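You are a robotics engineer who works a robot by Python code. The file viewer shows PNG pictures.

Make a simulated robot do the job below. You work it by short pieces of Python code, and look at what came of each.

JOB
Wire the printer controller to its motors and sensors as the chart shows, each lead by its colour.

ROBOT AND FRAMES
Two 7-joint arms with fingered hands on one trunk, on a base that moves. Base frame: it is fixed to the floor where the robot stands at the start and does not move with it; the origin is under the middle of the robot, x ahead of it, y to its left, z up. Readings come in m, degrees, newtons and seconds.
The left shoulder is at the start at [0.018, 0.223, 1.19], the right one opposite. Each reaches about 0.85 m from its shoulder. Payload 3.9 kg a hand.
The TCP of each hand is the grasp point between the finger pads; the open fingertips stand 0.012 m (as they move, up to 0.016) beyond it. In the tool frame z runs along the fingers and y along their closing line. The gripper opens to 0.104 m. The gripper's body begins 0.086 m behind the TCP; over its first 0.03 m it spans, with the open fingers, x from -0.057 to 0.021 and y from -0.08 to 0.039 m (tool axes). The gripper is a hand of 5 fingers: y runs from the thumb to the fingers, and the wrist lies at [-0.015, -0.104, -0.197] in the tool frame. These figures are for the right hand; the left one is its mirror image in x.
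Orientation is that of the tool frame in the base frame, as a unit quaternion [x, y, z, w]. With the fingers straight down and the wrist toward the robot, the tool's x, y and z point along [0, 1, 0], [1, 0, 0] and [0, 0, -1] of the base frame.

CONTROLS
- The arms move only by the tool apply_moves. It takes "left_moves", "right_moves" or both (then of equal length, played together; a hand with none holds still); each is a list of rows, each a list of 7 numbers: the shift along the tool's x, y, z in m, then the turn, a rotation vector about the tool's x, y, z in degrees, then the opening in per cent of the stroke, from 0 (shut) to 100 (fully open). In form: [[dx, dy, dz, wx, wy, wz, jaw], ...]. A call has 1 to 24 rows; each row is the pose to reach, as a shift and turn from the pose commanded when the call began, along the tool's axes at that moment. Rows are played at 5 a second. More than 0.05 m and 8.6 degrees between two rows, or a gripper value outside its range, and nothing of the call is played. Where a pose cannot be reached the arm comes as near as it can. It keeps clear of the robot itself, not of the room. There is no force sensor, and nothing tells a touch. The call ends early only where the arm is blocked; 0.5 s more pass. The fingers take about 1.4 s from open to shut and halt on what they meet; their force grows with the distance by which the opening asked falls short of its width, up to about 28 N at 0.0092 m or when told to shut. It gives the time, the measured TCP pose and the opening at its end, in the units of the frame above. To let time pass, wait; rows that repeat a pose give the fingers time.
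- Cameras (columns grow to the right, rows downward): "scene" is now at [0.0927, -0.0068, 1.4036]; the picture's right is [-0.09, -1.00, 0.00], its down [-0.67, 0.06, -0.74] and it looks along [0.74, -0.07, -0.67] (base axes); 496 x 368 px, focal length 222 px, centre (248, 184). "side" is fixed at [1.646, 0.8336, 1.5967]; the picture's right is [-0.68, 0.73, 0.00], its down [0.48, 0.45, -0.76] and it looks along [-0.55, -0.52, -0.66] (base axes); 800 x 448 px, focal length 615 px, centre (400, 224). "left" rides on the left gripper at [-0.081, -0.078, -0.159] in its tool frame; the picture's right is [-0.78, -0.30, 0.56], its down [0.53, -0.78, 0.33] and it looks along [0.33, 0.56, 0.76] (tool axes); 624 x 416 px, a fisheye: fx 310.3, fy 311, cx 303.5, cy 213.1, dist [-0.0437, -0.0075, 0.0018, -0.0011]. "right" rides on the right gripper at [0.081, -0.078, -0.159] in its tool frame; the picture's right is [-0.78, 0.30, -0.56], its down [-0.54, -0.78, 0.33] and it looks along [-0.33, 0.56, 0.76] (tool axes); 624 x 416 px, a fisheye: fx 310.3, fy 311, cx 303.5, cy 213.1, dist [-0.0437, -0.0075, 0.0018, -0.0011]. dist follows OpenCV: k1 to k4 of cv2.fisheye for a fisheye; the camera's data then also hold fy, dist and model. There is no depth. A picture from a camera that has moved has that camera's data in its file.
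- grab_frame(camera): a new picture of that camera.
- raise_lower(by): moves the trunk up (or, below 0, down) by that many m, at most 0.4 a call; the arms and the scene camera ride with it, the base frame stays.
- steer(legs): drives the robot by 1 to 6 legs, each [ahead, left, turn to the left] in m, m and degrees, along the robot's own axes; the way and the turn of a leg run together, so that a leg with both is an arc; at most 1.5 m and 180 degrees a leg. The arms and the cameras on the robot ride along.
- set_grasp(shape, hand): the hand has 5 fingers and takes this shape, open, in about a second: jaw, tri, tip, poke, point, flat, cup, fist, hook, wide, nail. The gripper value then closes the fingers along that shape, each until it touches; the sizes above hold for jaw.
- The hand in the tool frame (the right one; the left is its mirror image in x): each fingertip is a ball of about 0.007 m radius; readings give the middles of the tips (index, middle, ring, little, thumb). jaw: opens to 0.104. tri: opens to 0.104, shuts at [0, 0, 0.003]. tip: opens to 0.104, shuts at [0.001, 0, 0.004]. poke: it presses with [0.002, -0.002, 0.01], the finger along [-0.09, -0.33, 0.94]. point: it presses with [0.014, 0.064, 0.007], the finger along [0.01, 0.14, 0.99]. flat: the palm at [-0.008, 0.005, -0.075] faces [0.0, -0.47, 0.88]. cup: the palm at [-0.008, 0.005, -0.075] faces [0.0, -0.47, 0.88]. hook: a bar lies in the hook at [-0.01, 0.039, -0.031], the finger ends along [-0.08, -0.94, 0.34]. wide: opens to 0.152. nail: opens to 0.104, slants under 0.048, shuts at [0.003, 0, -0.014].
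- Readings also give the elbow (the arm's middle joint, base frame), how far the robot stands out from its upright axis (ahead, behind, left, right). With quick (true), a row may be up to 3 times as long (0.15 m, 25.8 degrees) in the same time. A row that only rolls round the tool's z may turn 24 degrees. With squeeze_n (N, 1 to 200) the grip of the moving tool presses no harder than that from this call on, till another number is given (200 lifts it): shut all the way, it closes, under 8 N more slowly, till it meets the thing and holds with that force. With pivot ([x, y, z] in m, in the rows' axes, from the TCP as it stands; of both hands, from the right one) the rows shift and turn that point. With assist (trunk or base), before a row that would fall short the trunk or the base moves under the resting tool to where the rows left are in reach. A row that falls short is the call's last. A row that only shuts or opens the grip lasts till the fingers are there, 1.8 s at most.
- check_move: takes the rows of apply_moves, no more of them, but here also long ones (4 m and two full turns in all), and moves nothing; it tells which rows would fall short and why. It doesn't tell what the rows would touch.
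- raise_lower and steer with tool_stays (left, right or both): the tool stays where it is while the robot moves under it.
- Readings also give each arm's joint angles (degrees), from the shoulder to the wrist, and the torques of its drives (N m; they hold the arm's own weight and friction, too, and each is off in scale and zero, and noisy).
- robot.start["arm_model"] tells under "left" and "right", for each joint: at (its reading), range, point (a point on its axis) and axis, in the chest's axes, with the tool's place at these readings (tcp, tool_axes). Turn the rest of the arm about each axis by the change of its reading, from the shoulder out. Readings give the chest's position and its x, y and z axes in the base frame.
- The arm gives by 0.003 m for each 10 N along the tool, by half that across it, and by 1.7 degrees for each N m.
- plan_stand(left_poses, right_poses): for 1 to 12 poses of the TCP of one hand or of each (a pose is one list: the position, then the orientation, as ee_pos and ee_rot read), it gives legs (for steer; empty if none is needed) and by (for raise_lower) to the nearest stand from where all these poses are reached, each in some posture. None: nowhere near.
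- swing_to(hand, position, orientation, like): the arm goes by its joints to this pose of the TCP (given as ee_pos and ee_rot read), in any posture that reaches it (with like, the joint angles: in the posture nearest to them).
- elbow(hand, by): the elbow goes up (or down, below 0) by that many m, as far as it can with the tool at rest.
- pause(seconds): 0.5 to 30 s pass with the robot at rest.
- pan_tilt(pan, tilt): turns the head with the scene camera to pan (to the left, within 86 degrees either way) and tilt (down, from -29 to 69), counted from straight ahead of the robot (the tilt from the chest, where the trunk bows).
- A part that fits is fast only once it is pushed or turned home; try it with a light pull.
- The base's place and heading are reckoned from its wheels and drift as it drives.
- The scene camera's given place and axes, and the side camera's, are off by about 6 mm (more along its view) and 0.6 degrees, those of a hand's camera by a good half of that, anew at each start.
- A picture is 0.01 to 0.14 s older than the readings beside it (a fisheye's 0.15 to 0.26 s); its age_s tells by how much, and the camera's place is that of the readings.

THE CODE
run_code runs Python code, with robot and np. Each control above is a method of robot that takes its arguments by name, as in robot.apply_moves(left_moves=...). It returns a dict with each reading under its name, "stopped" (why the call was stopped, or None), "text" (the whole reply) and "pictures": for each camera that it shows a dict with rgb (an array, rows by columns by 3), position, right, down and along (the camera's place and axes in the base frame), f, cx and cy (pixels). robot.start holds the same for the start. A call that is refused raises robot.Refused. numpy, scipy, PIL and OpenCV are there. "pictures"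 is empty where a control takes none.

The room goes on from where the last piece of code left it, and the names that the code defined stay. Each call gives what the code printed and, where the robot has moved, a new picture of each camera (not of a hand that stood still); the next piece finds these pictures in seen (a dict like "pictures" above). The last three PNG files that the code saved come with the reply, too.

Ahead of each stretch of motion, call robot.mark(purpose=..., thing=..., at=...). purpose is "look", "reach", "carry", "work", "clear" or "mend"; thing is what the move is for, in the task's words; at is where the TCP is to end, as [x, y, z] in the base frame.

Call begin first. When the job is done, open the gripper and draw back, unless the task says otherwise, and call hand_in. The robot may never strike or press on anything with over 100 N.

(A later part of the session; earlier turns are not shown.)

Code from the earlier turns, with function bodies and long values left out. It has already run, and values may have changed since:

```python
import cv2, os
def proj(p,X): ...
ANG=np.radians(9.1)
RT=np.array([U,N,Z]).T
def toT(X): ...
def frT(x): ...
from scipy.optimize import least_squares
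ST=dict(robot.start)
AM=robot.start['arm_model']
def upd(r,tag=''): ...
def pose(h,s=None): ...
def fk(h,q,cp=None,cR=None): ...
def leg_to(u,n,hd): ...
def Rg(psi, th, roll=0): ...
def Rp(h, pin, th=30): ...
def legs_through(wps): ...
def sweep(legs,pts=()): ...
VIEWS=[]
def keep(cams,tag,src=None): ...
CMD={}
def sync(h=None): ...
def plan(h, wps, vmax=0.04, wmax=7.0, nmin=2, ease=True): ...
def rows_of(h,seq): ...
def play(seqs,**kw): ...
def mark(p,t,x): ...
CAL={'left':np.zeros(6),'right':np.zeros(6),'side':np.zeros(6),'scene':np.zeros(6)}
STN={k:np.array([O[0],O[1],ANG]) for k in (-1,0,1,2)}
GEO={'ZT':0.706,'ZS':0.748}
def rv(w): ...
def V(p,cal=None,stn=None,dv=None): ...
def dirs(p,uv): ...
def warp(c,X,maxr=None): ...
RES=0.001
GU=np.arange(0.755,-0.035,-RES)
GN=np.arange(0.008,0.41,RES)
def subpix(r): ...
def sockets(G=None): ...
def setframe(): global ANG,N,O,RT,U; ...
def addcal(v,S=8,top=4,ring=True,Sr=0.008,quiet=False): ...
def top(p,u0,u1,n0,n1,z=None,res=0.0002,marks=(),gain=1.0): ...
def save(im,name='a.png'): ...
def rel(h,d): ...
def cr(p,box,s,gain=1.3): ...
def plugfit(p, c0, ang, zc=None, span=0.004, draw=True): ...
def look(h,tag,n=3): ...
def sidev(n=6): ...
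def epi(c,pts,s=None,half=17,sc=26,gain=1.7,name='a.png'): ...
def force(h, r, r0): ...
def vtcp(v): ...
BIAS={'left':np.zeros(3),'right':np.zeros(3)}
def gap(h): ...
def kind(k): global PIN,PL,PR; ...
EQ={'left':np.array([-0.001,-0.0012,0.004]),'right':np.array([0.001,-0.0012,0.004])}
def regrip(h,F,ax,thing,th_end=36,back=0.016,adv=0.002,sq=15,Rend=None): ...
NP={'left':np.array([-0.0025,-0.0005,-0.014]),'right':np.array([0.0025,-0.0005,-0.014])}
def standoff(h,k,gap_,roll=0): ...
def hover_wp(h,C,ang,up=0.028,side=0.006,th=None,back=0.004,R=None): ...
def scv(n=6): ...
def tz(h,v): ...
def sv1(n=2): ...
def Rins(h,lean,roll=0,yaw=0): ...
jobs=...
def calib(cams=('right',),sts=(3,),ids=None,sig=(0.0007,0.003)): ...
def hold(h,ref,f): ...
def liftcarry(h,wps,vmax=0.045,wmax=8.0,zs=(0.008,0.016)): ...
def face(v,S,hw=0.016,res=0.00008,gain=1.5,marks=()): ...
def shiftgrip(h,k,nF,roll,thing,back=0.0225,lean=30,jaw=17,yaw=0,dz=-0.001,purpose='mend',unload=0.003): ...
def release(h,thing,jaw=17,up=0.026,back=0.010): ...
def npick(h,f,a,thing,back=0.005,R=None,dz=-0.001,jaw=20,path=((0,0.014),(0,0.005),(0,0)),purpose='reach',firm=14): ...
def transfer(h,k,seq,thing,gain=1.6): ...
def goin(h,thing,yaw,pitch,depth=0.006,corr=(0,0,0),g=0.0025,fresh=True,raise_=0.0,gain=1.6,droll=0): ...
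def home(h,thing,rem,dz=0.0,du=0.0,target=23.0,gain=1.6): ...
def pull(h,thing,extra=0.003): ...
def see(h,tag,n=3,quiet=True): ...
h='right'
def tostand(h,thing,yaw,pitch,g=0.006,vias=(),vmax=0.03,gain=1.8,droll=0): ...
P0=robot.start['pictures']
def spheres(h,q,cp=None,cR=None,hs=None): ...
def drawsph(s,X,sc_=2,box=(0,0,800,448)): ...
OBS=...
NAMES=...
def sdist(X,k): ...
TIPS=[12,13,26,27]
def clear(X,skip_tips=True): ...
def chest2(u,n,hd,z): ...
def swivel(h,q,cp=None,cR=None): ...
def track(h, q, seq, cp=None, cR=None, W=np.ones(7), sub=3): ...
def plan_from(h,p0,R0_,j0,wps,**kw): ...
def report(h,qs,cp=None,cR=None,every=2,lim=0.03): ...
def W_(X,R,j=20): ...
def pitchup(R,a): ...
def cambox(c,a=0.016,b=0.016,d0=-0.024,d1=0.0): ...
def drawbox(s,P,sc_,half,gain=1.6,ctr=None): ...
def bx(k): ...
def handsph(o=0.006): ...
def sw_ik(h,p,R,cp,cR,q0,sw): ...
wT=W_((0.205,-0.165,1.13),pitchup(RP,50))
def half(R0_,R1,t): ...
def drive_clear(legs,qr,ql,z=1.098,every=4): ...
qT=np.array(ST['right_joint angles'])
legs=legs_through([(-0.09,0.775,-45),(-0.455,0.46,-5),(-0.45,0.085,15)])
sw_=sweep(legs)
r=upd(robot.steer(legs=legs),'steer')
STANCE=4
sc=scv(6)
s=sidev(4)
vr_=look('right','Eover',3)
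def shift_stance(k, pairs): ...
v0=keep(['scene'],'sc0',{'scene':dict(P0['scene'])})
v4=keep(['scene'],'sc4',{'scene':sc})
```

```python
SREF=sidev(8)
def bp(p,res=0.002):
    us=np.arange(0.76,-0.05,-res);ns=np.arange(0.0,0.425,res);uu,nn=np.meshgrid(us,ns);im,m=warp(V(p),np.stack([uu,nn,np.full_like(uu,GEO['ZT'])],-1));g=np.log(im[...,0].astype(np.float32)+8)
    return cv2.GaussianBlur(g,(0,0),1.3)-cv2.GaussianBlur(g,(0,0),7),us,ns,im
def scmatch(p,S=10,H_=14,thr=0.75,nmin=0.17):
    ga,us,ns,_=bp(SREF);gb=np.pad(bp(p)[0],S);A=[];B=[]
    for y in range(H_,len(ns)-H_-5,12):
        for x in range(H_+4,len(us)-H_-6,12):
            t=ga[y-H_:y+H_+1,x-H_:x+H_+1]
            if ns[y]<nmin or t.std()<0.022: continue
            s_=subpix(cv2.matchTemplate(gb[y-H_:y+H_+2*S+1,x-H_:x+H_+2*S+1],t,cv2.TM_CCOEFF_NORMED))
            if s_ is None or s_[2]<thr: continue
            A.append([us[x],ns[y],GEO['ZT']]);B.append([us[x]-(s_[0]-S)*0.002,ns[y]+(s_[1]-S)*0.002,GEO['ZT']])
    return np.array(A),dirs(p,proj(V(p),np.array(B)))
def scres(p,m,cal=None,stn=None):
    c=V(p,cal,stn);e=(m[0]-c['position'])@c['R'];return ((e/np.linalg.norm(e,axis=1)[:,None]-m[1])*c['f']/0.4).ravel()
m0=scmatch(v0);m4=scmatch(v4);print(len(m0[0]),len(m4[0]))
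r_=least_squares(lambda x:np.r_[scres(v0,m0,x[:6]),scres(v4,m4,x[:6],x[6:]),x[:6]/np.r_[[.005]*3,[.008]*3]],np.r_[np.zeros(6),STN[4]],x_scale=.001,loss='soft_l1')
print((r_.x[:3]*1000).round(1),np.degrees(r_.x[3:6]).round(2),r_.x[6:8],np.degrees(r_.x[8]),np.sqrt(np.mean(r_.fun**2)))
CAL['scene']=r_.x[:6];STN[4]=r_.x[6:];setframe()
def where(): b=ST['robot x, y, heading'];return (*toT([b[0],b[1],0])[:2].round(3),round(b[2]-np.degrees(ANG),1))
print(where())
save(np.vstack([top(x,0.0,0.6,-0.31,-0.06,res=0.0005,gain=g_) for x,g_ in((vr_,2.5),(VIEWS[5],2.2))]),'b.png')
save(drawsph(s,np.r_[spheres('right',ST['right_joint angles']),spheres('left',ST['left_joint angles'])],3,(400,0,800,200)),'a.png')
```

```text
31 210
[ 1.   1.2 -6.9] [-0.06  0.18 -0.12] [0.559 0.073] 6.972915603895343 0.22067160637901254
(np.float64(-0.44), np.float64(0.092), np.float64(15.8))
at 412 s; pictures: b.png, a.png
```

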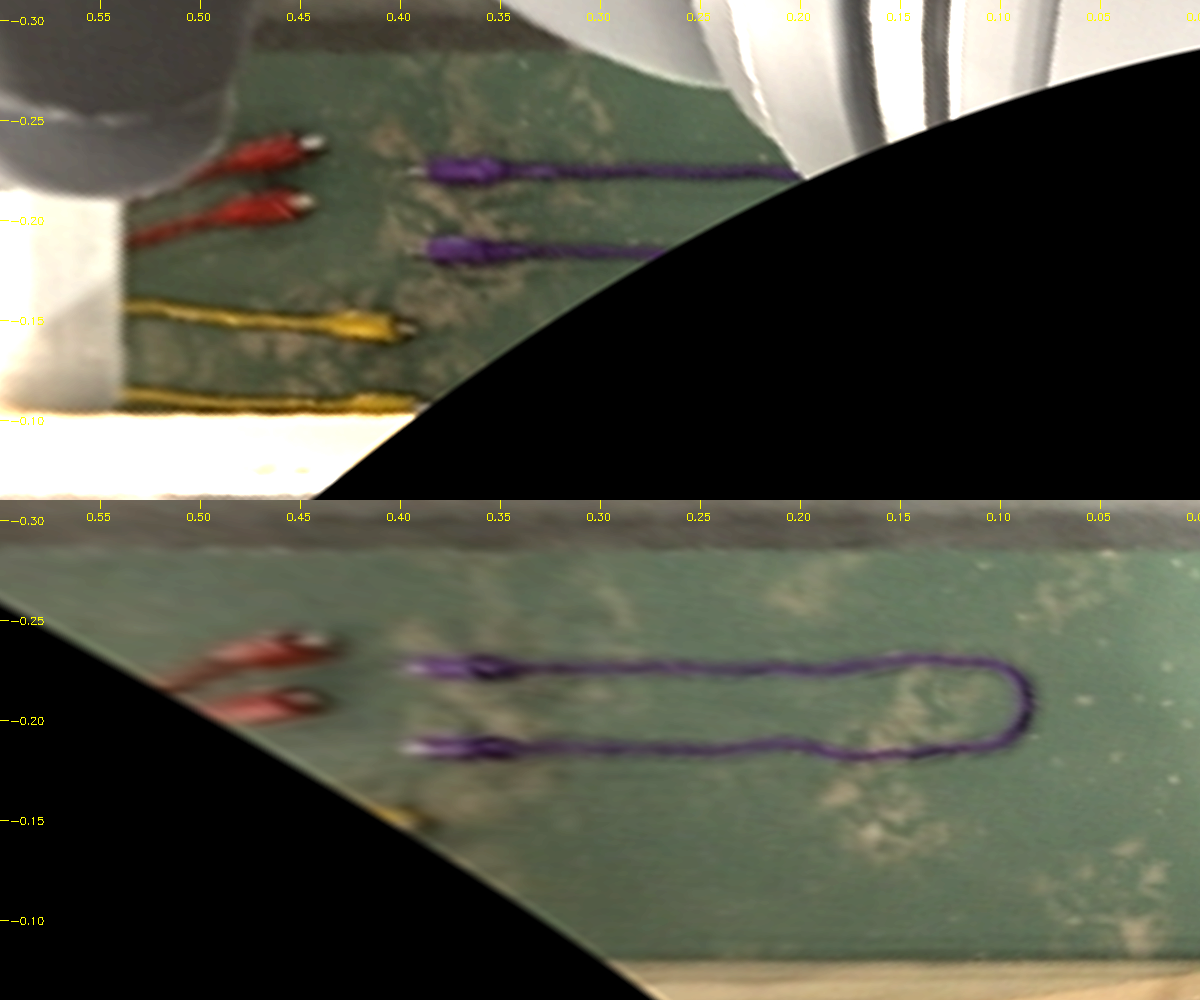

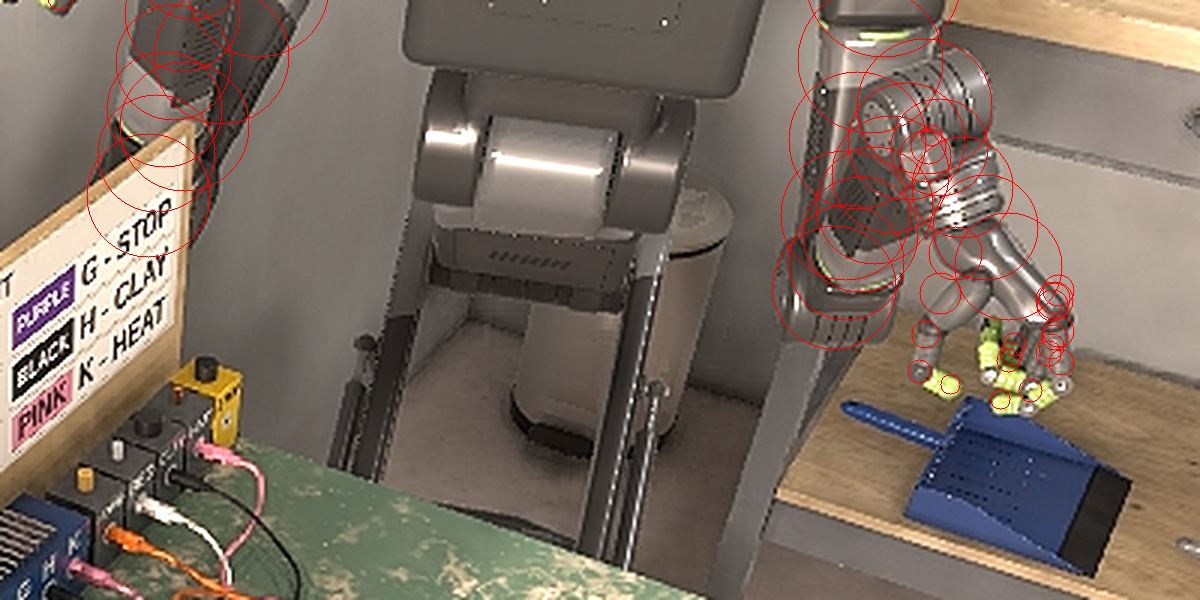

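```python
E=(-0.372,0.064,15.8,1.098);cpE,cRE=chest2(*E);qT=np.array(ST['right_joint angles'])
legs=[leg_to(*E[:3])];print(np.round(legs,3),drive_clear(legs,qT,ST['left_joint angles']))
p0_,R0_,_=fk('right',qT,cpE,cRE);RP=Rg(-60,-28)
wps=[W_((0.205,-0.182,0.96),pitchup(RP,28)),W_((0.21,-0.187,0.79),pitchup(RP,6)),W_((0.25,-0.187,0.72),RP),W_((0.364,-0.185,0.711),RP)]
sq=plan_from('right',p0_,R0_,20,wps);report('right',[qT]+track('right',qT,sq,cpE,cRE,sub=1),cpE,cRE)
r=upd(robot.steer(legs=legs),'steer');print(r['stopped'],r['time_s']);sync()
def relocate(n=4):
    global STANCE
    STN[STANCE+1]=STN[STANCE].copy();STANCE+=1;sc=scv(n)
    for it in range(2):
        m=scmatch(sc,S=(16,6)[it]);r_=least_squares(lambda x:scres(sc,m,None,x),STN[STANCE],x_scale=.001,loss='soft_l1');STN[STANCE]=r_.x
    setframe();print('stance',STANCE,where(),len(m[0]),np.sqrt(np.mean(r_.fun**2)).round(2));return sc
sc=relocate()
```

```text
[[ 0.058 -0.046 -0.027]] {('right', 'table'): (0.088, 'ua5', np.float64(-0.38), np.float64(0.07)), ('right', 'wall'): (0.053, 'ua5', np.float64(-0.38), np.float64(0.07)), ('right', 'board'): (0.018, 'fa2', np.float64(-0.4), np.float64(0.08)), ('right', 'boxes'): (0.097, 'ua5', np.float64(-0.39), np.float64(0.07)), ('right', 'frame'): (0.116, 'idx', np.float64(-0.38), np.float64(0.07))}
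  0 [ 0.23 -0.15  1.12] [38, 18, 3, 135, -22, -83, 80] sw 14 el [-0.07 -0.19  0.84] {'board': (0.025, 'fa2')}
  2 [ 0.22 -0.16  1.08] [32, 18, 5, 136, -20, -84, 79] sw 14 el [-0.1  -0.2   0.82] {}
  4 [ 0.22 -0.17  1.  ] [23, 18, 9, 136, -17, -84, 79] sw 15 el [-0.14 -0.21  0.8 ] {'wall': (0.028, 'ua5')}
  6 [ 0.21 -0.18  0.93] [16, 17, 10, 132, -16, -84, 79] sw 15 el [-0.17 -0.21  0.79] {'wall': (0.024, 'ua5'), 'board': (0.027, 'wrist')}
  8 [ 0.21 -0.18  0.85] [13, 16, 9, 125, -14, -83, 79] sw 16 el [-0.19 -0.21  0.78] {'wall': (0.023, 'ua5'), 'board': (0.018, 'wrist')}
  10 [ 0.22 -0.19  0.77] [11, 16, 8, 116, -14, -81, 79] sw 16 el [-0.2  -0.21  0.78] {'wall': (0.026, 'ua5'), 'board': (0.018, 'cam')}
  12 [ 0.25 -0.19  0.71] [17, 15, 6, 99, -14, -75, 80] sw 16 el [-0.17 -0.2   0.79] {'board': (0.018, 'cam')}
  14 [ 0.33 -0.18  0.7 ] [30, 16, 4, 79, -14, -67, 81] sw 15 el [-0.11 -0.19  0.81] {'board': (0.016, 'cam'), 'sill': (0.018, 'cam')}
  16 [ 0.37 -0.18  0.7 ] [37, 16, 3, 68, -15, -63, 81] sw 14 el [-0.08 -0.18  0.83] {'board': (0.016, 'cam'), 'sill': (0.016, 'cam')}
None 413.2
stance 5 (np.float64(-0.375), np.float64(0.069), np.float64(15.9)) 217 0.12
at 413 s; pictures: scene, right, left, side
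```

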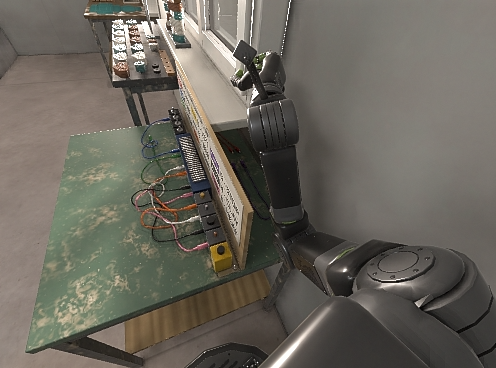

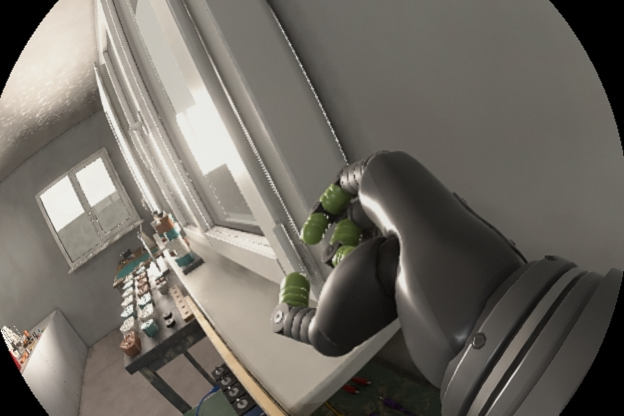

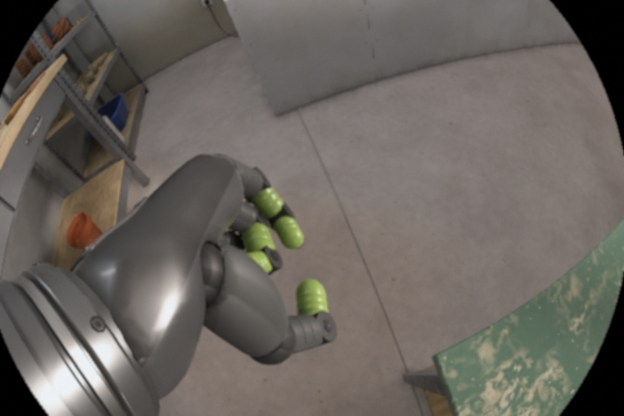

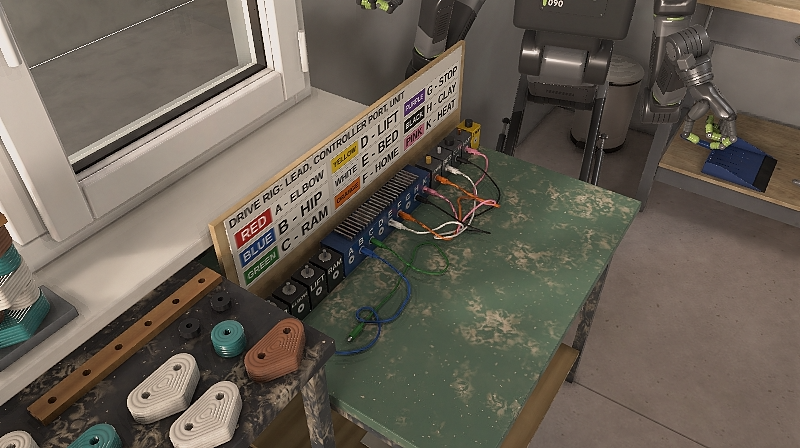

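```python
RP=Rg(-62,-28);kind('jack')
def W_(X,R,j=20): return (frT(np.array(X)-BIAS['right'])-R@NP['right'],R,j)
wps=[W_((0.205,-0.182,0.96),pitchup(RP,28),22),W_((0.215,-0.189,0.80),pitchup(RP,6),22),W_((0.285,-0.189,0.728),RP,22)]
sq=plan(h,wps,vmax=0.042,wmax=7.5);qs=track(h,ST['right_joint angles'],sq+plan_from(h,*sq[-1],[W_((0.32,-0.186,0.713),RP),W_((0.365,-0.185,0.711),RP)]),sub=1);report(h,qs)
mark('reach','purple plug behind the board',W_((0.365,-0.185,0.705),RP)[0]);r=play({h:sq[:9]});print(r['right_joint angles'],qs[8].round(1),clear(spheres(h,r['right_joint angles'])))
assert np.abs(np.array(r['right_joint angles'])-qs[8]).max()<4
r=play({h:sq[9:]});print(r['right_joint angles'],clear(spheres(h,r['right_joint angles'])))
a=look(h,'chan1',3);save(top(a,0.24,0.56,-0.30,-0.07,res=0.0003,gain=2.0),'a.png')
```

```text
0 [ 0.23 -0.15  1.11] [36, 18, 4, 136, -22, -84, 80] sw 14 el [-0.08 -0.19  0.83] {'board': (0.029, 'fa2')}
  2 [ 0.22 -0.17  1.04] [27, 18, 7, 137, -20, -85, 80] sw 14 el [-0.12 -0.2   0.81] {}
  4 [ 0.21 -0.18  0.96] [19, 17, 9, 134, -18, -85, 80] sw 14 el [-0.16 -0.21  0.79] {}
  6 [ 0.21 -0.19  0.88] [15, 16, 9, 128, -17, -85, 80] sw 15 el [-0.18 -0.21  0.79] {'wall': (0.028, 'ua5'), 'board': (0.018, 'wrist')}
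  8 [ 0.22 -0.19  0.8 ] [13, 15, 9, 119, -15, -85, 79] sw 15 el [-0.19 -0.21  0.78] {'wall': (0.028, 'ua5'), 'board': (0.018, 'wrist')}
  10 [ 0.26 -0.19  0.74] [18, 15, 7, 102, -15, -79, 80] sw 15 el [-0.17 -0.2   0.79] {'board': (0.019, 'wrist')}
  12 [ 0.29 -0.19  0.71] [23, 15, 6, 92, -15, -75, 81] sw 15 el [-0.14 -0.2   0.8 ] {'board': (0.018, 'wrist')}
  14 [ 0.32 -0.19  0.7 ] [27, 15, 5, 83, -16, -70, 82] sw 14 el [-0.12 -0.19  0.81] {'board': (0.016, 'wrist'), 'sill': (0.021, 'cam')}
  16 [ 0.36 -0.18  0.7 ] [36, 16, 3, 70, -17, -65, 83] sw 13 el [-0.08 -0.18  0.83] {'board': (0.014, 'wrist'), 'sill': (0.016, 'cam')}
  17 [ 0.37 -0.18  0.7 ] [37, 16, 3, 68, -17, -64, 83] sw 13 el [-0.07 -0.18  0.83] {'board': (0.014, 'wrist'), 'sill': (0.016, 'cam')}
 right T [ 0.2177 -0.1876  0.8014] err mm [-0.8  0.9 -0.3] deg 0.19 w 0.0235 t 415.4
[13.5, 15.0, 8.6, 118.4, -15.2, -84.3, 79.4] [ 13.3  15.3   8.6 118.8 -15.  -84.7  79.4] {'table': (0.105, 'fa0'), 'wall': (0.03, 'ua5'), 'board': (0.018, 'wrist'), 'sill': (0.099, 'idx'), 'frame': (0.143, 'idx'), 'boxes': (0.1, 'thumb'), 'neigh': (0.543, 'idx')}
 right T [ 0.288  -0.1866  0.7156] err mm [-0.4  2.1  0.8] deg 0.16 w 0.0235 t 416.8
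[23.2, 15.0, 5.7, 91.8, -15.2, -74.5, 80.9] {'table': (0.048, 'fing'), 'wall': (0.033, 'fing'), 'board': (0.016, 'wrist'), 'sill': (0.038, 'cam'), 'frame': (0.119, 'cam'), 'boxes': (0.077, 'wrist'), 'neigh': (0.481, 'idx')}
at 417 s; pictures: scene, right, side, a.png
```

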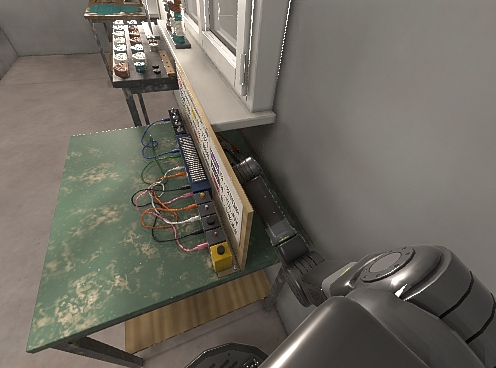

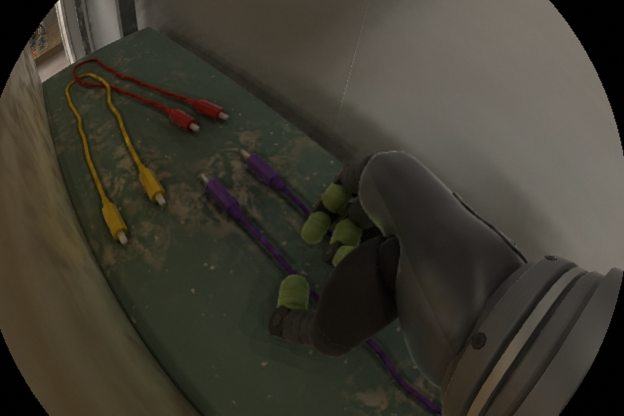

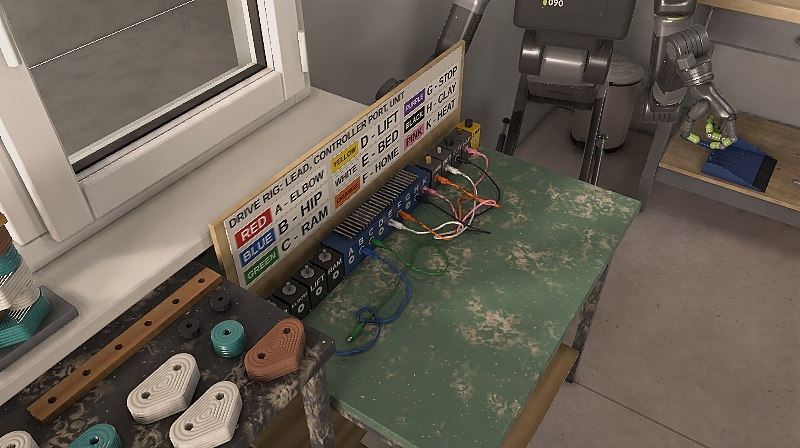

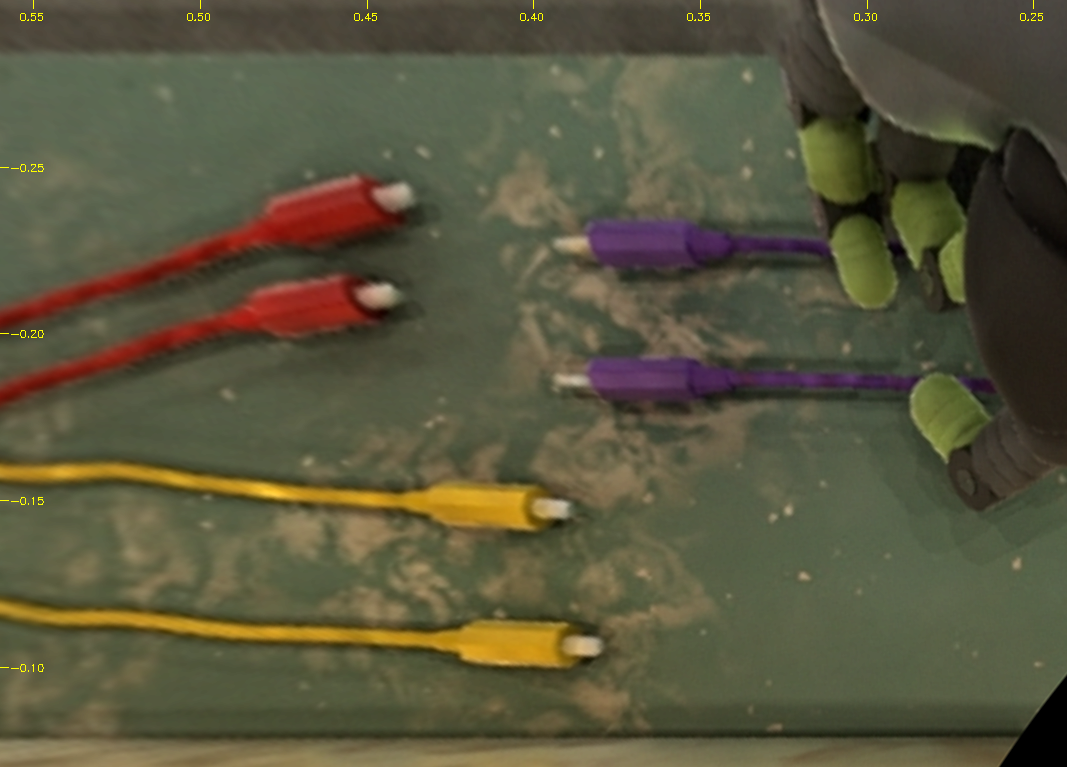

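```python
def cview(tag,n=2):
    v=look('right',tag,n);p,_=vtcp(v);v['cmd']=toT(CMD['right'][0]);v['bias']=p-v['cmd'];return v
a['cmd']=toT(CMD[h][0]);a['bias']=vtcp(a)[0]-a['cmd'];print(a['bias'])
f2=plugfit(a,(0.366,-0.186),0);G=f2[0]-[0.0035,0,0];b=a['bias']*[1,1,0]
def Wb(X,R,j,b): return (frT(np.array(X)-b)-R@NP['right'],R,j)
zg=GEO['ZT']+0.0065
sq=plan(h,[Wb((0.318,G[1],zg+0.008),RP,22,b),Wb((G[0]-0.008,G[1],zg+0.006),RP,22,b),Wb((G[0],G[1],zg-0.0008),RP,22,b)],vmax=0.02)
r0=dict(ST);r=play({h:sq});print(len(sq),'force',force(h,r,r0))
v=cview('pdown');tz(h,v);f2b=plugfit(v,f2[0][:2],0);save(f2b[2])
```

```text
[-0.0013  0.0021  0.0021]
 plug [ 0.3679 -0.1865  0.7048] pin -0.5 score 0.39
 right T [ 0.3692 -0.1858  0.6942] err mm [-0.7  1.2  3.2] deg 0.24 w 0.0236 t 418.5
7 force [-1.7  0.8  0.4]
 tips z [10.9  9.6] gap 0.0391 [0.0042, 0.0188, -0.0145] [0.0012, -0.0202, -0.0148]
 plug [ 0.3657 -0.1866  0.7048] pin -0.1 score 0.57
at 419 s; pictures: scene, right, side, a.png
```

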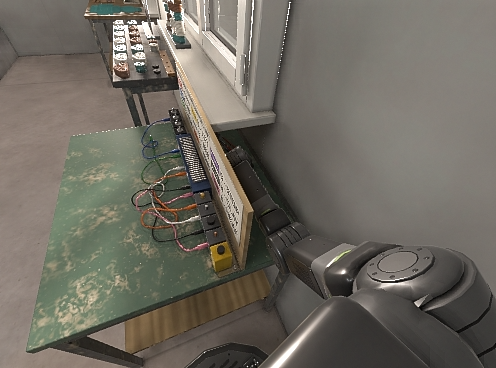

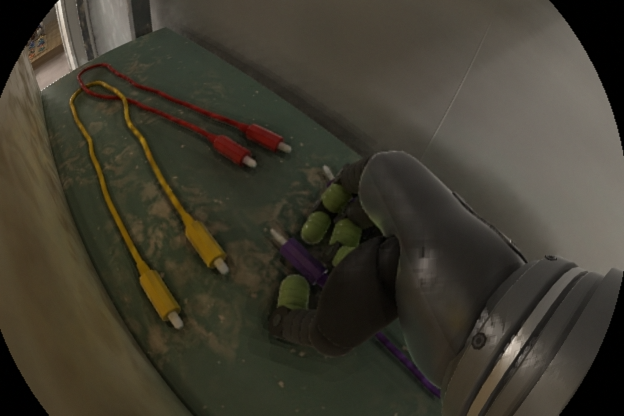

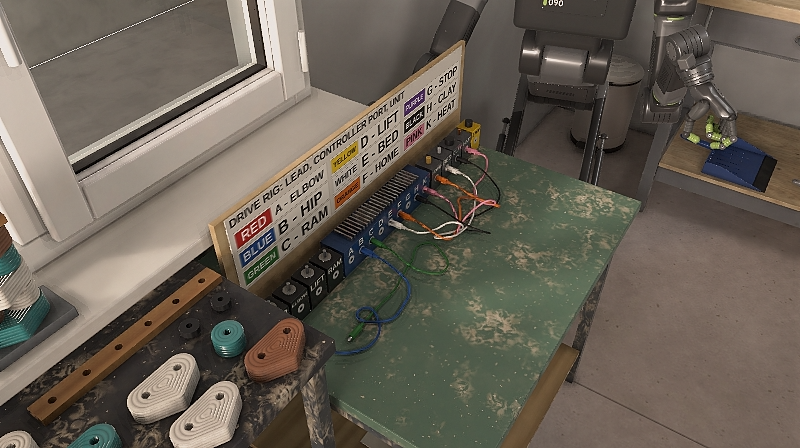

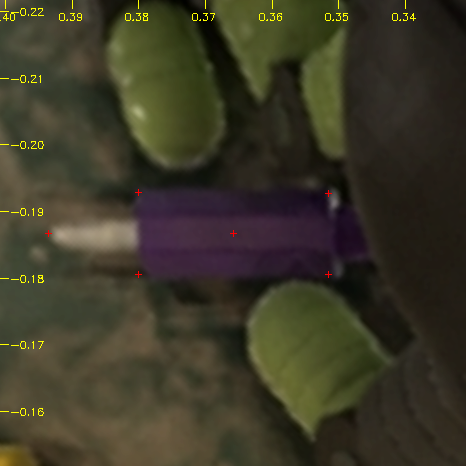

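```python
p=rel(h,[-0.001,0,-0.0008]);R=CMD[h][1]
r=play({h:[(p,R,0)]},squeeze_n=5);print(gap(h));r=play({h:[(p,R,0)]},squeeze_n=14);print(gap(h),force(h,r,r0))
ref=cview('pref',3);tz(h,ref);f3=plugfit(ref,f2b[0][:2],12);save(f3[2])
save(top(ref,0.5,0.76,-0.27,-0.07,res=0.0003,gain=2.2),'b.png')
```

```text
right T [ 0.3691 -0.1857  0.6934] err mm [0.2 1.3 3.2] deg 0.32 w 0.0144 t 419.4
0.0278
 right T [ 0.3686 -0.1857  0.693 ] err mm [-0.3  1.3  2.8] deg 0.27 w 0.0085 t 420.3
0.0217 [-2.5  0.9  0.2]
 tips z [9.4 9. ] gap 0.0217 [0.004, 0.0097, -0.0145] [0.0014, -0.0118, -0.0155]
 plug [ 0.365  -0.1849  0.7048] pin 22.9 score 0.4
at 421 s; pictures: scene, right, side, a.png, b.png
```

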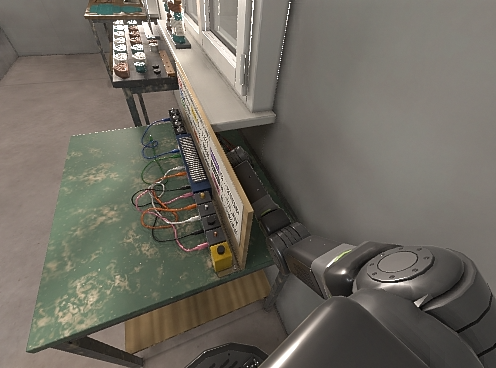

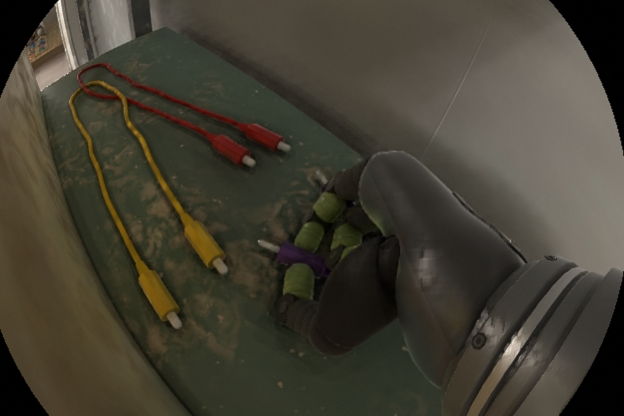

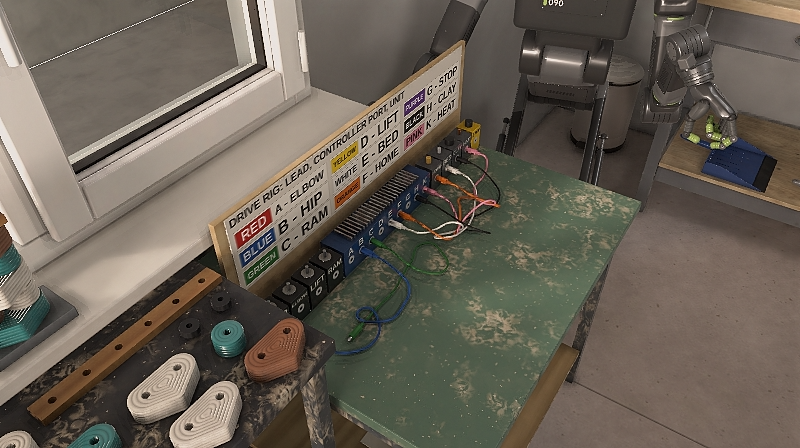

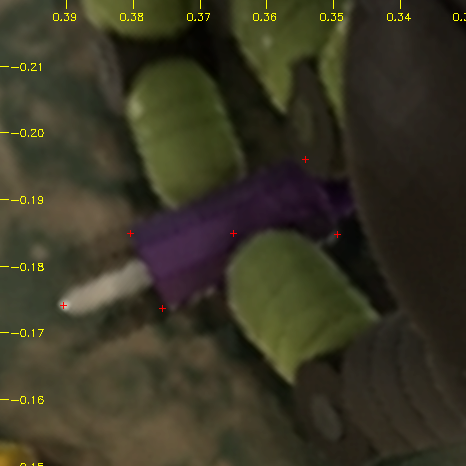

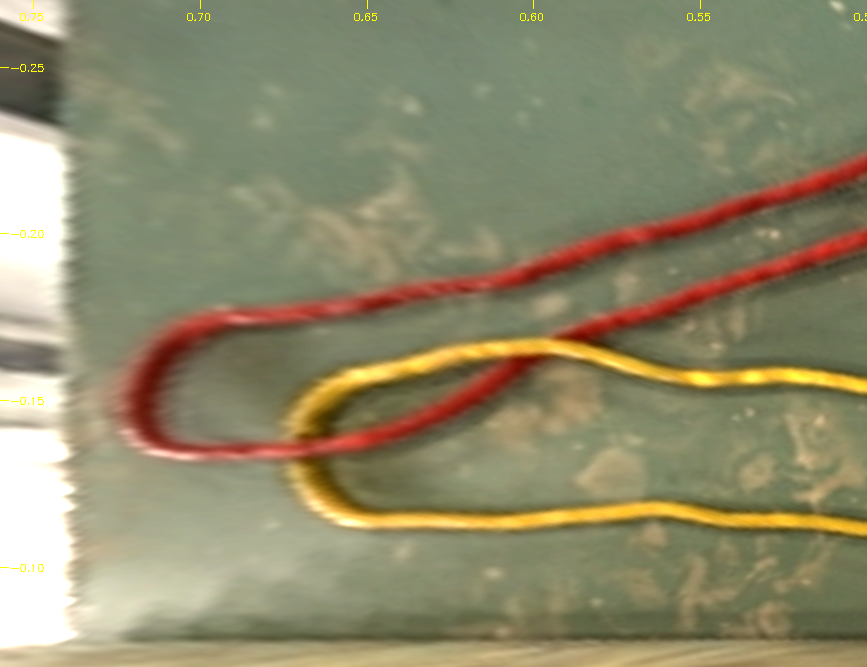

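```python
H=hold(h,ref,f3)
out=[W_((0.345,-0.187,0.7135),RP,0),W_((0.30,-0.188,0.718),RP,0),W_((0.235,-0.188,0.80),pitchup(RP,5),0),W_((0.20,-0.18,1.0),pitchup(RP,30),0),W_((0.18,-0.16,1.3),pitchup(RP,58),0),W_((0.16,-0.13,1.56),pitchup(RP,78),0),W_((0.16,-0.07,1.61),pitchup(RP,82),0),W_((0.19,0.05,1.60),RT@rv([0,0,0.3])@RT.T@pitchup(RP,82),0)]
sq=[(rel(h,[0,0,0.006]),CMD[h][1],0)];sq+=plan_from(h,*sq[0],out,vmax=0.045,wmax=7.5);qs=track(h,ST['right_joint angles'],sq,sub=1);report(h,qs)
print(robot.check_move(right_moves=rows_of(h,sq[::-1][::2][::-1]))['text'][:200],len(sq))
```

```text
in tool [ 0.0031 -0.0015 -0.0112] [0.877  0.0872 0.4725]
 grip 16.4 mm behind the front
  0 [ 0.37 -0.19  0.7 ] [37, 15, 4, 67, -17, -63, 82] sw 12 el [-0.07 -0.17  0.83] {'table': (0.029, 'fing'), 'board': (0.017, 'wrist'), 'sill': (0.018, 'cam')}
  2 [ 0.32 -0.19  0.7 ] [27, 15, 6, 83, -16, -70, 81] sw 13 el [-0.12 -0.19  0.81] {'board': (0.017, 'wrist'), 'sill': (0.02, 'cam')}
  4 [ 0.25 -0.19  0.76] [18, 15, 8, 106, -15, -81, 79] sw 14 el [-0.17 -0.2   0.79] {'board': (0.018, 'wrist')}
  6 [ 0.23 -0.19  0.84] [17, 15, 9, 121, -16, -87, 78] sw 14 el [-0.17 -0.2   0.79] {'board': (0.015, 'wrist')}
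  8 [ 0.21 -0.18  0.93] [20, 16, 9, 132, -17, -88, 78] sw 13 el [-0.16 -0.2   0.79] {'board': (0.029, 'fa4')}
  10 [ 0.21 -0.18  1.02] [27, 18, 9, 137, -18, -92, 77] sw 13 el [-0.12 -0.2   0.81] {}
  12 [ 0.2  -0.17  1.11] [40, 19, 6, 139, -18, -96, 74] sw 13 el [-0.06 -0.2   0.85] {}
  14 [ 0.2  -0.17  1.2 ] [54, 21, 3, 137, -19, -99, 73] sw 12 el [-0.01 -0.19  0.9 ] {}
  16 [ 0.19 -0.16  1.29] [68, 21, -1, 131, -20, -99, 72] sw 13 el [ 0.03 -0.17  0.97] {}
  18 [ 0.19 -0.15  1.38] [81, 20, -4, 123, -21, -96, 71] sw 13 el [ 0.05 -0.16  1.03] {}
  20 [ 0.18 -0.15  1.47] [94, 18, -8, 112, -22, -91, 73] sw 13 el [ 0.06 -0.15  1.1 ] {}
  22 [ 0.17 -0.13  1.55] [105, 15, -11, 99, -24, -83, 76] sw 15 el [ 0.05 -0.13  1.16] {}
  24 [ 0.17 -0.07  1.61] [113, 8, -17, 86, -31, -77, 83] sw 24 el [ 0.04 -0.1   1.2 ] {}
  26 [0.19 0.02 1.61] [112, 2, -18, 80, -30, -72, 90] sw 27 el [ 0.03 -0.06  1.2 ] {}
  28 [0.2  0.05 1.6 ] [111, -1, -17, 78, -27, -69, 92] sw 26 el [ 0.03 -0.05  1.19] {}
every row is in reach
right fingertips at the last pose, as now bent (base frame): [[0.743, 0.136, 1.608], [0.711, 0.12, 1.579], [0.713, 0.114, 1.561], [0.715, 0.109, 1.551], [0.734, 0.152, 1.595]] 29
at 421 s; pictures: scene, side
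```

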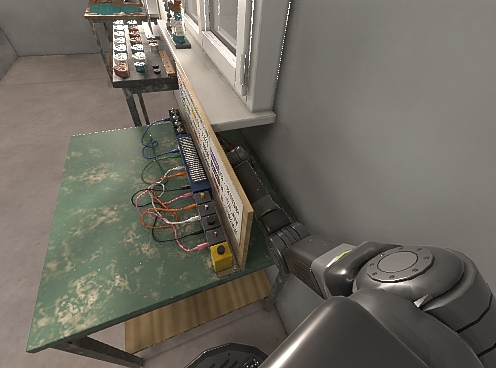

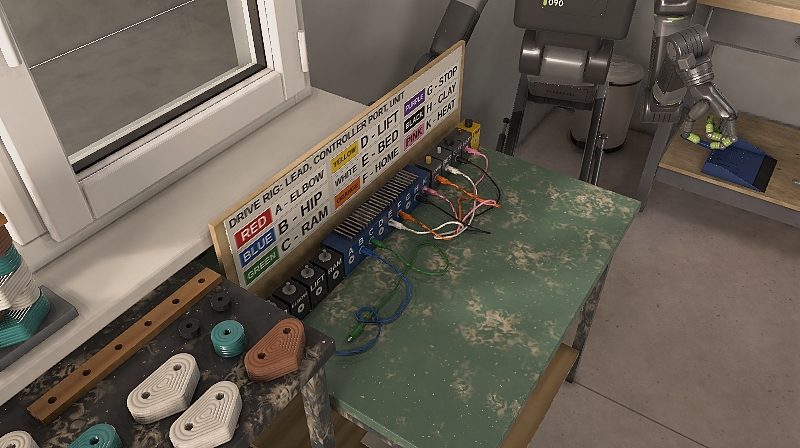

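```python
sq=[(rel(h,[0,0,0.006]),CMD[h][1],0)];sq+=plan_from(h,*sq[0],out[:5]+[W_((0.16,-0.13,1.59),pitchup(RP,80),0)],vmax=0.045,wmax=7.5)
mark('carry','purple lead over the board',sq[-1][0]);r=play({h:sq});print(gap(h),r['right_joint angles'])
s=sv1(1);sc=scv(1);save(np.hstack([cr(s,(330,0,530,150),3.5,1.5),cr(sc,(140,0,320,210),2.5,1.3)]),'a.png')
```

```text
right T [ 0.1704 -0.1297  1.5932] err mm [-3.   0.   1.2] deg 0.19 w 0.0064 t 427.8
0.0239 [109.7, 14.4, -11.7, 92.6, -24.6, -78.5, 76.9]
at 429 s; pictures: scene, right, side, a.png
```

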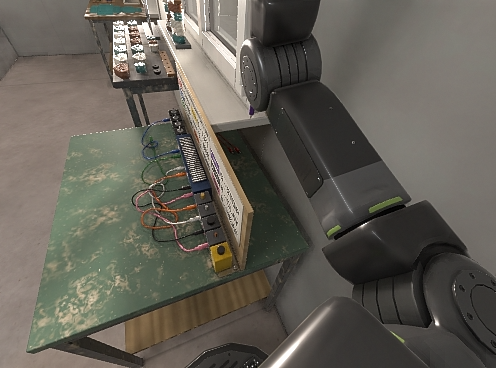

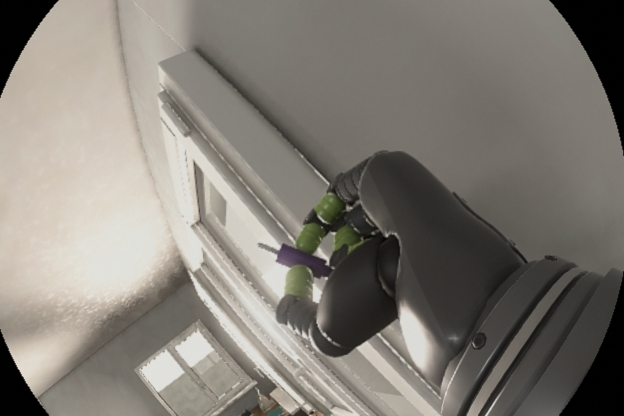

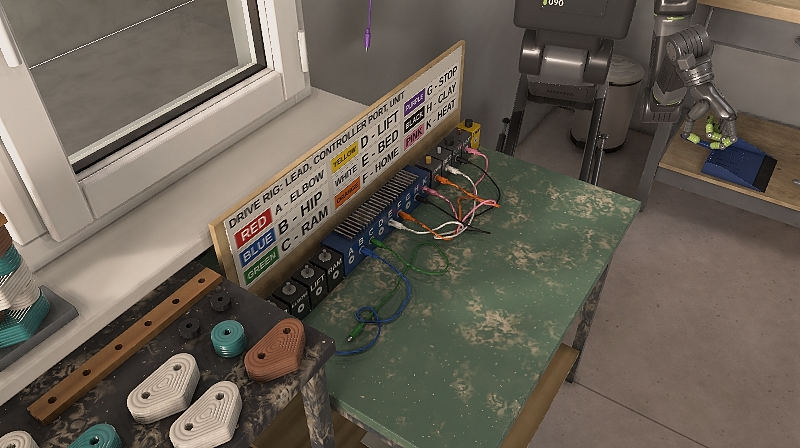

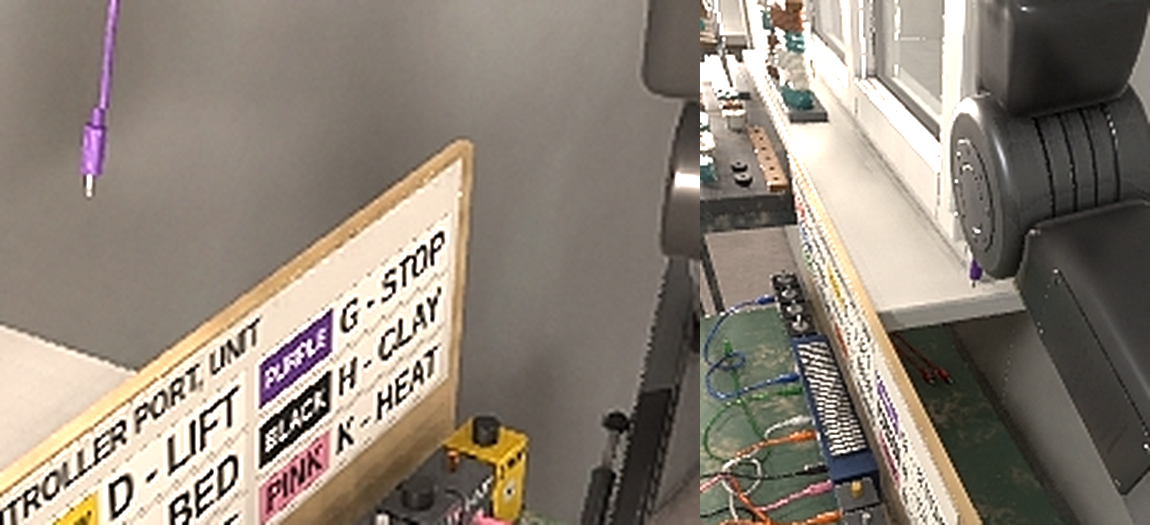

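```python
def tri(obs):
    A=np.zeros((3,3));b=np.zeros(3)
    for p,px in obs:
        c=V(p);d=c['R']@dirs(p,np.array([px],float))[0];M=np.eye(3)-np.outer(d,d);A+=M;b+=M@c['position']
    return np.linalg.solve(A,b)
print(tri([(s,(355.5,56)),(sc,(249.5,114))]),toT(pose(h)[0]),EQ,NP)
def stance_test(st,jobs,h='right',sws=(10,30,50)):
    cp,cR=chest2(*st);tot=0;out=[]
    for nm,X,R,off in jobs:
        best=None
        for sw in sws:
            q,e=sw_ik(h,frT(X)-R@off,R,cp,cR,(25,25,0,85,0,-85,100 if h=='right' else -100),sw);rg=np.array(AM[h]['range']);m=min((q-rg[:,0]).min(),(rg[:,1]-q).min())-100*e
            if best is None or m>best[0]: best=(round(m),sw,q.round(0).astype(int).tolist())
        out.append((nm,)+best)
    return out
SK=sockets();np_=NP['right'];eq_=EQ['right']
jobs=[('STOPn',SK['STOP']+[0,0.012,0],Rins(h,28,-5),np_),('STOPt',SK['STOP']+[0,0.022,0],Rins(h,38,0),eq_),('Gt',SK['G']+[0,0.01,0],Rins(h,38,0),eq_),('P2',(0.27,0.29,0.705),Rp(h,50,28),np_)]
for st in((0.26,0.73,-60,1.098),(0.30,0.73,-60,1.098),(0.26,0.73,-50,1.098),(0.34,0.73,-55,1.098)):
    print(st,*stance_test(st,jobs),sep='\n   ')
```

```text
[ 0.2323 -0.1798  1.0066] [ 0.1704 -0.1297  1.5932] {'left': array([-0.001 , -0.0012,  0.004 ]), 'right': array([ 0.001 , -0.0012,  0.004 ])} {'left': array([-0.0025, -0.0005, -0.014 ]), 'right': array([ 0.0025, -0.0005, -0.014 ])}
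Traceback (most recent call last):
  File "code232", line 17, in <module>
    jobs=[('STOPn',SK['STOP']+[0,0.012,0],Rins(h,28,-5),np_),('STOPt',SK['STOP']+[0,0.022,0],Rins(h,38,0),eq_),('Gt',SK['G']+[0,0.01,0],Rins(h,38,0),eq_),('P2',(0.27,0.29,0.705),Rp(h,50,28),np_)]
                   ~~^^^^^^^^
KeyError: 'STOP'
at 429 s; pictures: none, as the robot has not moved
```

```python
print(sockets()); print(GEO)
```

```text
{'ua0': array([0.    , 0.    , 0.7388]), 'ua1': array([0.047 , 0.    , 0.7388]), 'ua2': array([0.0939, 0.    , 0.7388]), 'ua3': array([0.1409, 0.    , 0.7388]), 'ua4': array([0.1878, 0.    , 0.7388]), 'ua5': array([0.2396, 0.    , 0.7388]), 'fa0': array([0.2736, 0.    , 0.7388]), 'fa1': array([0.3075, 0.    , 0.7388]), 'fa2': array([0.3414, 0.    , 0.7388]), 'fa3': array([0.3753, 0.    , 0.7388]), 'fa4': array([0.4092, 0.    , 0.7388]), 'wrist': array([0.4431, 0.    , 0.7388]), 'idx': array([0.6627, 0.    , 0.7388]), 'fing': array([0.7137, 0.    , 0.7388])}
{'ZT': np.float64(0.69881010842137), 'ZS': np.float64(0.7388073296521266), 'ds': np.float64(0.04695457927640246), 'uK': np.float64(0.23964158173054695), 'dc': np.float64(0.033910429597044364), 'uR': np.float64(0.560716721535252), 'dm': np.float64(0.05101062801635412)}
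at 429 s; pictures: none, as the robot has not moved
```

```python
SNAMES=NAMES;NAMES=['STOP','HEAT','CLAY','BED','HOME','K','H','G','F','E','D','C','B','A','RAM','LIFT','ELBOW','HIP']
def clear(X,skip_tips=True):
    out={}
    for k in OBS:
        d=sdist(X,k)
        if k=='table' and skip_tips: d[TIPS]=1;d[12:31]+=0.02
        i=d.argmin();out[k]=(round(float(d[i]),3),SNAMES[i])
    return out
import types,dis
def gl(f,seen_):
    def walk(co):
        for i in dis.get_instructions(co):
            if i.opname=='LOAD_GLOBAL' and i.argval not in seen_:
                seen_.add(i.argval);o=globals().get(i.argval)
                if isinstance(o,types.FunctionType) and o.__globals__ is globals(): walk(o.__code__)
        for c_ in co.co_consts:
            if isinstance(c_,types.CodeType): walk(c_)
    walk(f.__code__)
S_=set()
for f in[see,transfer,goin,home,pull,release,npick,hold,standoff,liftcarry,plugfit,regrip,shiftgrip,calib,addcal,tostand,legs_through,sweep,hover_wp,top,face,epi]: gl(f,S_)
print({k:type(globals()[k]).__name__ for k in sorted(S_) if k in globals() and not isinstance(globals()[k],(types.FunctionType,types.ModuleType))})
SK=sockets();print({k:round(v[0],4) for k,v in SK.items()})
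jobs=[('STOPn',SK['STOP']+[0,0.012,0],Rins(h,28,-5),np_),('STOPt',SK['STOP']+[0,0.022,0],Rins(h,38,0),eq_),('Gt',SK['G']+[0,0.01,0],Rins(h,38,0),eq_),('P2',(0.27,0.29,0.705),Rp(h,50,28),np_)]
for st in((0.26,0.73,-60,1.098),(0.30,0.73,-60,1.098),(0.26,0.73,-50,1.098),(0.34,0.73,-55,1.098)):
    print(st,*stance_test(st,jobs),sep='\n   ')
```

```text
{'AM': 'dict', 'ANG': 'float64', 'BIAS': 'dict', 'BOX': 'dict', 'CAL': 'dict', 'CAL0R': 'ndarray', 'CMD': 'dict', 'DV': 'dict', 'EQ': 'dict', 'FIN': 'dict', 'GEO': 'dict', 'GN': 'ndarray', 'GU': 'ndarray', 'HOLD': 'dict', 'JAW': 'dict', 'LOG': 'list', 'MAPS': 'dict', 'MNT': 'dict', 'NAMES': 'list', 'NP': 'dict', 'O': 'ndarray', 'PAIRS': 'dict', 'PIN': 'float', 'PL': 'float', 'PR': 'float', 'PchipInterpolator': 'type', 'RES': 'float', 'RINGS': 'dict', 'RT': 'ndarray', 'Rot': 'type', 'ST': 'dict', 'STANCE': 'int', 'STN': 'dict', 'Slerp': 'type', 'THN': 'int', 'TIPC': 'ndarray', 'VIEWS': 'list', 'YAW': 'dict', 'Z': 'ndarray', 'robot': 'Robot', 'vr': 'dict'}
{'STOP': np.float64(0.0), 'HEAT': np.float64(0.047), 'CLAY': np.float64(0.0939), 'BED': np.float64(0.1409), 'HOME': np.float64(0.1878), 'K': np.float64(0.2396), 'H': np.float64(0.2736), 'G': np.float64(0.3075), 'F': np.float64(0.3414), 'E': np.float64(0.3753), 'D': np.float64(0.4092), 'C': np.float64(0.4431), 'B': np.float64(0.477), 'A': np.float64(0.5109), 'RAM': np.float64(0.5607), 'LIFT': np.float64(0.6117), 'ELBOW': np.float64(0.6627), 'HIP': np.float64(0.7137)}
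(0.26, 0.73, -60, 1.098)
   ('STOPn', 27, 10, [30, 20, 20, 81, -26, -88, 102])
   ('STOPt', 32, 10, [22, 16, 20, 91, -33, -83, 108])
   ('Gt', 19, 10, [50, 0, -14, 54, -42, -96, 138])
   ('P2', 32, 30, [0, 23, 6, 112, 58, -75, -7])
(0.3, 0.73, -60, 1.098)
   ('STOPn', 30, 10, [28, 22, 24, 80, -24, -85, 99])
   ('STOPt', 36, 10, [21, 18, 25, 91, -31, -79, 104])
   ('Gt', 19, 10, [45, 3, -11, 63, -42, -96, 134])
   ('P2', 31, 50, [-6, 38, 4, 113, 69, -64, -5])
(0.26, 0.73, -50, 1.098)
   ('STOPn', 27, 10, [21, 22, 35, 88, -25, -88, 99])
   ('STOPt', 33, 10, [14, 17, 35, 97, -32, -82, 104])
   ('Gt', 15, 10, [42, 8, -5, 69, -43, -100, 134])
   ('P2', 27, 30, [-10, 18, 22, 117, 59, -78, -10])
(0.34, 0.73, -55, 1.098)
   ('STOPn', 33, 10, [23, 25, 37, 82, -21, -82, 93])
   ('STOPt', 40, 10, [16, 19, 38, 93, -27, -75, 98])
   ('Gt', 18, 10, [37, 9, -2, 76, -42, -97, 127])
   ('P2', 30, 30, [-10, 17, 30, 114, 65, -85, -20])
at 429 s; pictures: none, as the robot has not moved
```

```python
RX=RT@rv([0,0,0.3])@RT.T@pitchup(RP,80)
wps=[W_((0.17,-0.07,1.615),pitchup(RP,81),0),W_((0.19,0.05,1.605),RX,0)]
sq=plan(h,wps,vmax=0.035);qs=track(h,ST['right_joint angles'],sq,sub=1)
F0=(0.27,0.735,-62,1.098)
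legs=legs_through([(-0.37,0.53,-12),(-0.02,0.755,-50),F0[:3]]);print(np.round(legs,3));sw_=sweep(legs);print('min table dist',sw_[:,3].min(),sw_[-1]);print(drive_clear(legs,qs[-1],ST['left_joint angles']))
print(np.array([toT(fk(h,qs[-1],*chest2(*x[:3],1.098))[0])[:2] for x in sw_[::10]]).round(2).tolist())
assert sw_[:,3].min()>0.305
mark('carry','purple lead to the front of the rig',fk(h,qs[-1],*chest2(*F0))[0]);play({h:sq})
r=upd(robot.steer(legs=legs),'steer');print(r['stopped'],r['time_s'],gap(h));sync();sc=relocate()
```

```text
[[  0.021   0.465 -27.864]
 [  0.188   0.38  -38.   ]
 [  0.179   0.23  -12.   ]]
min table dist 0.30717478566245077 [  0.27    0.735 -62.      0.318]
{('right', 'wall'): (0.105, 'ua0', np.float64(-0.38), np.float64(0.08))}
[[0.2, 0.07], [0.17, 0.11], [0.15, 0.16], [0.14, 0.21], [0.14, 0.25], [0.16, 0.25], [0.18, 0.25], [0.19, 0.24], [0.21, 0.23], [0.26, 0.22], [0.3, 0.2], [0.34, 0.19]]
 right T [0.2004 0.0547 1.6079] err mm [-1.9  0.3  0.9] deg 0.13 w 0.0067 t 431.9
None 439.3 0.0238
stance 6 (np.float64(0.268), np.float64(0.728), np.float64(-61.3)) 247 0.13
at 441 s; pictures: scene, right, left, side
```

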